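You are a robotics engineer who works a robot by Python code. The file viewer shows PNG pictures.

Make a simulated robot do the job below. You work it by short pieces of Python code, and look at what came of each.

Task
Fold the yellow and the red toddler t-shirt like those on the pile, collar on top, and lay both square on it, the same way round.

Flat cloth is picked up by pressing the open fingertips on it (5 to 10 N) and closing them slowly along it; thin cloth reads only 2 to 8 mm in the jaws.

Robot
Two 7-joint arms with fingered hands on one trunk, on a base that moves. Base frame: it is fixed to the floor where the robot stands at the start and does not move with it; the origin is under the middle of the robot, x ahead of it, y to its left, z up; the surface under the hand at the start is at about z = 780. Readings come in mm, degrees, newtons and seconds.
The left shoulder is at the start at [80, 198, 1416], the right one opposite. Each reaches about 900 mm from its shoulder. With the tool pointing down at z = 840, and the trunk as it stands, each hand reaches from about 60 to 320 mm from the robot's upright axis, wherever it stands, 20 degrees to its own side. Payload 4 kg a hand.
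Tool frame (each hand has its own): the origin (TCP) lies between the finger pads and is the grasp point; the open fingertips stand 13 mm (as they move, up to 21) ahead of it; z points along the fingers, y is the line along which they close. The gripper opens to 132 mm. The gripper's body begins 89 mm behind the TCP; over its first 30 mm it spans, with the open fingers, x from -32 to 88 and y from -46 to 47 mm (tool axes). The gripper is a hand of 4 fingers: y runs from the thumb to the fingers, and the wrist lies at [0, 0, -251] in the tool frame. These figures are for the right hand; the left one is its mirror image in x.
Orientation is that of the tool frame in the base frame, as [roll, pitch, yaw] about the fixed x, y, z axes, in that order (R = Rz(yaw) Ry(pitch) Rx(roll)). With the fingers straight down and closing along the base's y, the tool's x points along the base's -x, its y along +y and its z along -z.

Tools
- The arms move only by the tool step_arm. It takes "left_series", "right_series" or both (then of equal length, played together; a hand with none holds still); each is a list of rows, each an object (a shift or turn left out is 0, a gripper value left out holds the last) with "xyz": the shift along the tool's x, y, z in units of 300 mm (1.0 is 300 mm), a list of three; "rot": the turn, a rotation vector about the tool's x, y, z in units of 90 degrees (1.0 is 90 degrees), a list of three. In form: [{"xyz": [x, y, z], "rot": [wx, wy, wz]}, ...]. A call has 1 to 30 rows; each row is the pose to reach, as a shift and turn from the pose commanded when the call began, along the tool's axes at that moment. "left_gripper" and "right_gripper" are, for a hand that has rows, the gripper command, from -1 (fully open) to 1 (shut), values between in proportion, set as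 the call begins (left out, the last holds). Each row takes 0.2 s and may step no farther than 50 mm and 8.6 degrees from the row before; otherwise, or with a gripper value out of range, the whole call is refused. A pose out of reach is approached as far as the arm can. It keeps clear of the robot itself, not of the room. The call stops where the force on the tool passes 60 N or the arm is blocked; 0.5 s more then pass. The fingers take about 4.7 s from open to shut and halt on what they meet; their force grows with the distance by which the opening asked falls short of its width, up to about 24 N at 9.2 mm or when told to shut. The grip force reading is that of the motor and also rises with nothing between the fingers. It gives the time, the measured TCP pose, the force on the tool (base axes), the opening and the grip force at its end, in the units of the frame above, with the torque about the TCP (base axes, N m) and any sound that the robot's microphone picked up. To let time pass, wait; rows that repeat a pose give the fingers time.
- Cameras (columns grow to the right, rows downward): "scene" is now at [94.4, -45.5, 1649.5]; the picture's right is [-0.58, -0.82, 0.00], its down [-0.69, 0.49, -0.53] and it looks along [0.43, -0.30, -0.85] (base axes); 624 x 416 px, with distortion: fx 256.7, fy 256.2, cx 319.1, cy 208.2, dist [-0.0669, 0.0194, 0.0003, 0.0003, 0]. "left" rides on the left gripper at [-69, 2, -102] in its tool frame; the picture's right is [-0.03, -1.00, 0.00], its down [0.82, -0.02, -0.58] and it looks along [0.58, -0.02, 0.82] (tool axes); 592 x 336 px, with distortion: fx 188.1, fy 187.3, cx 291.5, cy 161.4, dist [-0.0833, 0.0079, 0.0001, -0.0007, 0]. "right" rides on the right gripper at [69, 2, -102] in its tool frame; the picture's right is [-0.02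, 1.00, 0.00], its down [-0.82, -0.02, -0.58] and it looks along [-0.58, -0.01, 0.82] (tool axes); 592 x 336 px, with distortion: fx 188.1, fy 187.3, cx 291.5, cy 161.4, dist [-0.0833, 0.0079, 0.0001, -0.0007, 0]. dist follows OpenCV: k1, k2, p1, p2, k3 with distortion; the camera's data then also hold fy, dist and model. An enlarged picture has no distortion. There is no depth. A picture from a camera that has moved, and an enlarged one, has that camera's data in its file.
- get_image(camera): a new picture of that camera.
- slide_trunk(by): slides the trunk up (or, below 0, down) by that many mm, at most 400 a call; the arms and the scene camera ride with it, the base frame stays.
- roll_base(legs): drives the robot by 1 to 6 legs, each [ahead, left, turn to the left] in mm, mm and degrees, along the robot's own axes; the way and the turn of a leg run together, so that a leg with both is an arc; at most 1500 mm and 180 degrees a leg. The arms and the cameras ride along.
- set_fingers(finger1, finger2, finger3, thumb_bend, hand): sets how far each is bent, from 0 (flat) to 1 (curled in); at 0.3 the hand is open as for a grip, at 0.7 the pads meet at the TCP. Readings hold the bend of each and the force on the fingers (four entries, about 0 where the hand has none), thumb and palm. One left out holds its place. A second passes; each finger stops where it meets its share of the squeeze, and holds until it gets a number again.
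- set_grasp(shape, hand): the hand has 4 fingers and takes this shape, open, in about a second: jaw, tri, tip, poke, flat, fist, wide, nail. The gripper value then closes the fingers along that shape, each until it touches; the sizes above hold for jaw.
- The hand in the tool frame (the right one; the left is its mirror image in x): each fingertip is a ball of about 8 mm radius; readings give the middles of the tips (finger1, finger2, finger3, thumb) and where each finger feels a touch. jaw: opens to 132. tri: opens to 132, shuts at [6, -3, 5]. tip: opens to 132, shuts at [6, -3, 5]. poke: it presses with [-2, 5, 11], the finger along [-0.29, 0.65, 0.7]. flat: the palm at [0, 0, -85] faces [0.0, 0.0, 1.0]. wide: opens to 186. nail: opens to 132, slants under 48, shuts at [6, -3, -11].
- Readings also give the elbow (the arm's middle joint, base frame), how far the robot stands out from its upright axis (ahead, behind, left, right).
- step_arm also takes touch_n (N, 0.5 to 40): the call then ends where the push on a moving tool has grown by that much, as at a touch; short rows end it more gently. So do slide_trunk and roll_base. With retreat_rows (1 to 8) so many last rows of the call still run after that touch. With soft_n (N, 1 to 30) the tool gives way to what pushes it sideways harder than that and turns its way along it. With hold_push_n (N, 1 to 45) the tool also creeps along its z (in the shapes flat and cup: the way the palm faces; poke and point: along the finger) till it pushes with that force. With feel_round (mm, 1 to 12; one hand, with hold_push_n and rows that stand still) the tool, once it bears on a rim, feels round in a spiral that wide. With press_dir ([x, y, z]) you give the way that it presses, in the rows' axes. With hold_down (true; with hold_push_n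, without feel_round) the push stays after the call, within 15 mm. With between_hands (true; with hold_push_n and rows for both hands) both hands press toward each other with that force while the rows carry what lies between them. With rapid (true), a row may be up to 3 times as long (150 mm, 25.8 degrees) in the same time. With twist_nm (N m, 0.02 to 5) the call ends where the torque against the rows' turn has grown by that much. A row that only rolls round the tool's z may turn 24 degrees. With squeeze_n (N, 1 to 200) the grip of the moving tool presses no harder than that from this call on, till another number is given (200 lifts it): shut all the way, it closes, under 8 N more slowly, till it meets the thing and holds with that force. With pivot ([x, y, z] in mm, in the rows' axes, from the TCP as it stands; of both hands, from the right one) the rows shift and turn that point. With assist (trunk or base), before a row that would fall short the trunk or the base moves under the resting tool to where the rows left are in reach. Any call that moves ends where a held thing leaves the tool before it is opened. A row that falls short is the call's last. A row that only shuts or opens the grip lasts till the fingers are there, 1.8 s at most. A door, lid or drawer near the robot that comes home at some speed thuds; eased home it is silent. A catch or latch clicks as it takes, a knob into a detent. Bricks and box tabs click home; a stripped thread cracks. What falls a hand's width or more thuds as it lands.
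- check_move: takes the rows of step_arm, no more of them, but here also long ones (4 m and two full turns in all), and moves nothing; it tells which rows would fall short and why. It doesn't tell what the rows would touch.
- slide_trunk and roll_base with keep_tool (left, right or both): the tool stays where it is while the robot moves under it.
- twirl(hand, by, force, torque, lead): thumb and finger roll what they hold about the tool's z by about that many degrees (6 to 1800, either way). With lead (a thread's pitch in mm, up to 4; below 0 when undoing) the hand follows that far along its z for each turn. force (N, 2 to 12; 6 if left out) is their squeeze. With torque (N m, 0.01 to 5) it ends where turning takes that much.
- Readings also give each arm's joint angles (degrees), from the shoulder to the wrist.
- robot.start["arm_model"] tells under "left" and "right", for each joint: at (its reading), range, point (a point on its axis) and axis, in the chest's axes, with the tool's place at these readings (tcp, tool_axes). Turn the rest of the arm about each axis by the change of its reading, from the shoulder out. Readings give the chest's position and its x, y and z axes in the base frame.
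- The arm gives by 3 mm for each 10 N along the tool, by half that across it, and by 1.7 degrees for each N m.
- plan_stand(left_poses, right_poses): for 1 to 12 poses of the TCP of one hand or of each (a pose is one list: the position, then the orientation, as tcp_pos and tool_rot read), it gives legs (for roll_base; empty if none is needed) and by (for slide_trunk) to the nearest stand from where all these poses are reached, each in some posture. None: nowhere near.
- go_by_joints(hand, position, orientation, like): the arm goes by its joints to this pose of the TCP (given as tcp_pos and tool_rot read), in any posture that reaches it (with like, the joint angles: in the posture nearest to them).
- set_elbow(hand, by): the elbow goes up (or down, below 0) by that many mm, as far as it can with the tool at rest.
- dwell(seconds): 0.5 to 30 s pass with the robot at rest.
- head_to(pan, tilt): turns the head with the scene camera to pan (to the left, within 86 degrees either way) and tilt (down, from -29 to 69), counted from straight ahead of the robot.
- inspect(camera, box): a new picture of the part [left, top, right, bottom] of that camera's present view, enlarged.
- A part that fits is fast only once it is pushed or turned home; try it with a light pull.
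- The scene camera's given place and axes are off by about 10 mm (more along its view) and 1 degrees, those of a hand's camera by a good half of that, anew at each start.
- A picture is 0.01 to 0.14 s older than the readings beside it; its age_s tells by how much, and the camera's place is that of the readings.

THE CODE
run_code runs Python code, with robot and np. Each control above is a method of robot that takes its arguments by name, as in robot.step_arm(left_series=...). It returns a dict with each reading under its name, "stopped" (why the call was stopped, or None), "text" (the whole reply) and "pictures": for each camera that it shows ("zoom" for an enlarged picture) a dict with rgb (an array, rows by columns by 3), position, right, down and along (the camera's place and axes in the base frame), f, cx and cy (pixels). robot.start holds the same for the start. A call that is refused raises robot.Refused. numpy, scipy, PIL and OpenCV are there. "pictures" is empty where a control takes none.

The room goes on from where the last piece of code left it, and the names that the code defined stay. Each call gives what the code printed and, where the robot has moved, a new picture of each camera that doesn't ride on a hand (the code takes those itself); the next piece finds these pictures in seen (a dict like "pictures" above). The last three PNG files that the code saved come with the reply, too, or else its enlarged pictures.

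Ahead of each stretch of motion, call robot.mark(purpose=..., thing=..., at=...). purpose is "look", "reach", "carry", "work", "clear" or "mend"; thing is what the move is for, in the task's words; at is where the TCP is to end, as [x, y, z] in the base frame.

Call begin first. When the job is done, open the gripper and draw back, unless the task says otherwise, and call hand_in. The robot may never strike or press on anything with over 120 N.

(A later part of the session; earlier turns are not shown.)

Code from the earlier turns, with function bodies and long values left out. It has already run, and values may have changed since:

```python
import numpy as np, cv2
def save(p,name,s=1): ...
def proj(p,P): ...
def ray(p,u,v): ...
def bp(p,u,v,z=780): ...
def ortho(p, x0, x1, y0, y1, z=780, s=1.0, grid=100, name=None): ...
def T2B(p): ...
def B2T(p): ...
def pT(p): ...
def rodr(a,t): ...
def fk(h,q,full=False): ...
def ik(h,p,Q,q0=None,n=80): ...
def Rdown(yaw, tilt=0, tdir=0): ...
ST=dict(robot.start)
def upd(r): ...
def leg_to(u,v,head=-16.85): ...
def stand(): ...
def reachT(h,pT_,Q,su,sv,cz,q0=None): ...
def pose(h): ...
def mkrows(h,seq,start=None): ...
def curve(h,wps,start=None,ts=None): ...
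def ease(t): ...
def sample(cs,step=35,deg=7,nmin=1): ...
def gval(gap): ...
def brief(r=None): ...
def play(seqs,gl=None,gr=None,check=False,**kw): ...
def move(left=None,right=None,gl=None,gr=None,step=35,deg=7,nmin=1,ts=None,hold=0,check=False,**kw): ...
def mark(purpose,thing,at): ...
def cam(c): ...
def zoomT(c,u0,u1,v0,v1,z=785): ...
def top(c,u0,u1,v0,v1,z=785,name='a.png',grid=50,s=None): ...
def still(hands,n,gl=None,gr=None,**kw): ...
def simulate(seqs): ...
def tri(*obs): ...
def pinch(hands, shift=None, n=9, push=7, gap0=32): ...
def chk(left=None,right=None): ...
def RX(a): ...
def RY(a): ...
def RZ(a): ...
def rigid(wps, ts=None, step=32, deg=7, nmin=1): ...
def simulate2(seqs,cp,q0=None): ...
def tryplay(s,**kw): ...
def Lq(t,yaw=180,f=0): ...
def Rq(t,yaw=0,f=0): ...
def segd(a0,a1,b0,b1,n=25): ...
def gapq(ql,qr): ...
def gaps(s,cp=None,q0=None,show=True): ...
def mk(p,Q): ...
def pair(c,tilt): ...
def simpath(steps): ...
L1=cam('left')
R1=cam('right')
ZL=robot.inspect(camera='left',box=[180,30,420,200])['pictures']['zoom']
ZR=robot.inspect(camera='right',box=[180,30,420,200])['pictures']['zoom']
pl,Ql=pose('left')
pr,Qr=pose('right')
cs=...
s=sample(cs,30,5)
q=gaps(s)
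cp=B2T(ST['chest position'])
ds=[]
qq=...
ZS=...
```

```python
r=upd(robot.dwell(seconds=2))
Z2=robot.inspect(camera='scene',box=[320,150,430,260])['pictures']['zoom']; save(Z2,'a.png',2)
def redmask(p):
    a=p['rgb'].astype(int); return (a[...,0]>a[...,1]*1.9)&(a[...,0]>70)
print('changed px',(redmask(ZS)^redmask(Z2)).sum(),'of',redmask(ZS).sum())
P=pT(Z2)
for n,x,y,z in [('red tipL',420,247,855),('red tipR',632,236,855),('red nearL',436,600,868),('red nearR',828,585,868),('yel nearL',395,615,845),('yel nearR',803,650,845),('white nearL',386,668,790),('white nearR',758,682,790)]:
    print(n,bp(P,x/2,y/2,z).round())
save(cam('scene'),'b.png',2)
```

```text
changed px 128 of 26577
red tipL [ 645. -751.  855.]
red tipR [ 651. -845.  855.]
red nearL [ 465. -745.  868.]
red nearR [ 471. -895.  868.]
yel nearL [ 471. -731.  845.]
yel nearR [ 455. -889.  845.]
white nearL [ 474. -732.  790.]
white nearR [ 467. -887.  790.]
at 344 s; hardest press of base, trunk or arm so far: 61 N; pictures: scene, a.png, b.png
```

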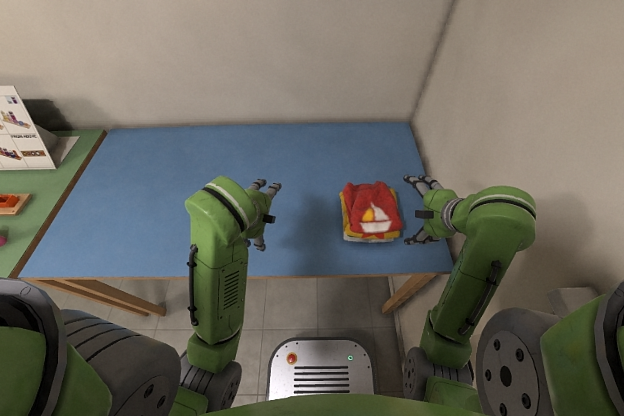

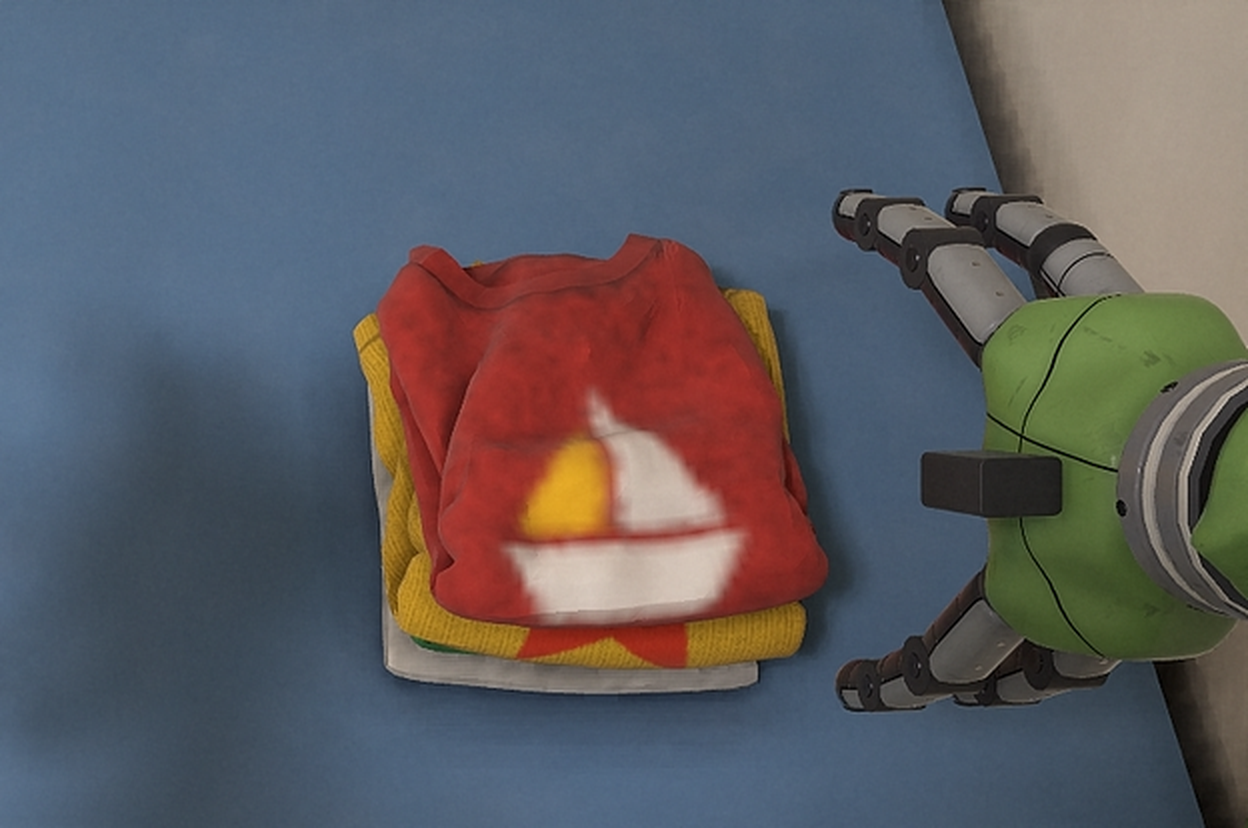

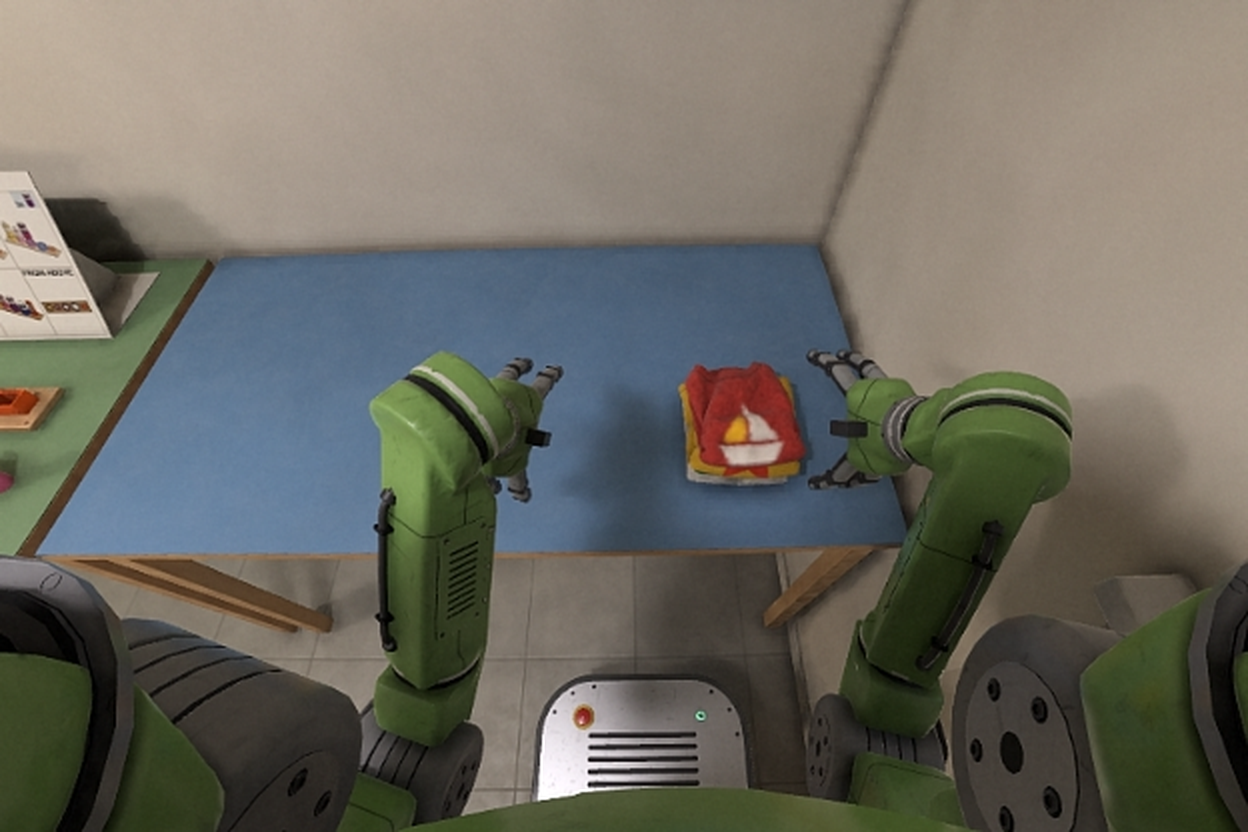

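Request:
hand_in()

```text
Handed in.
```

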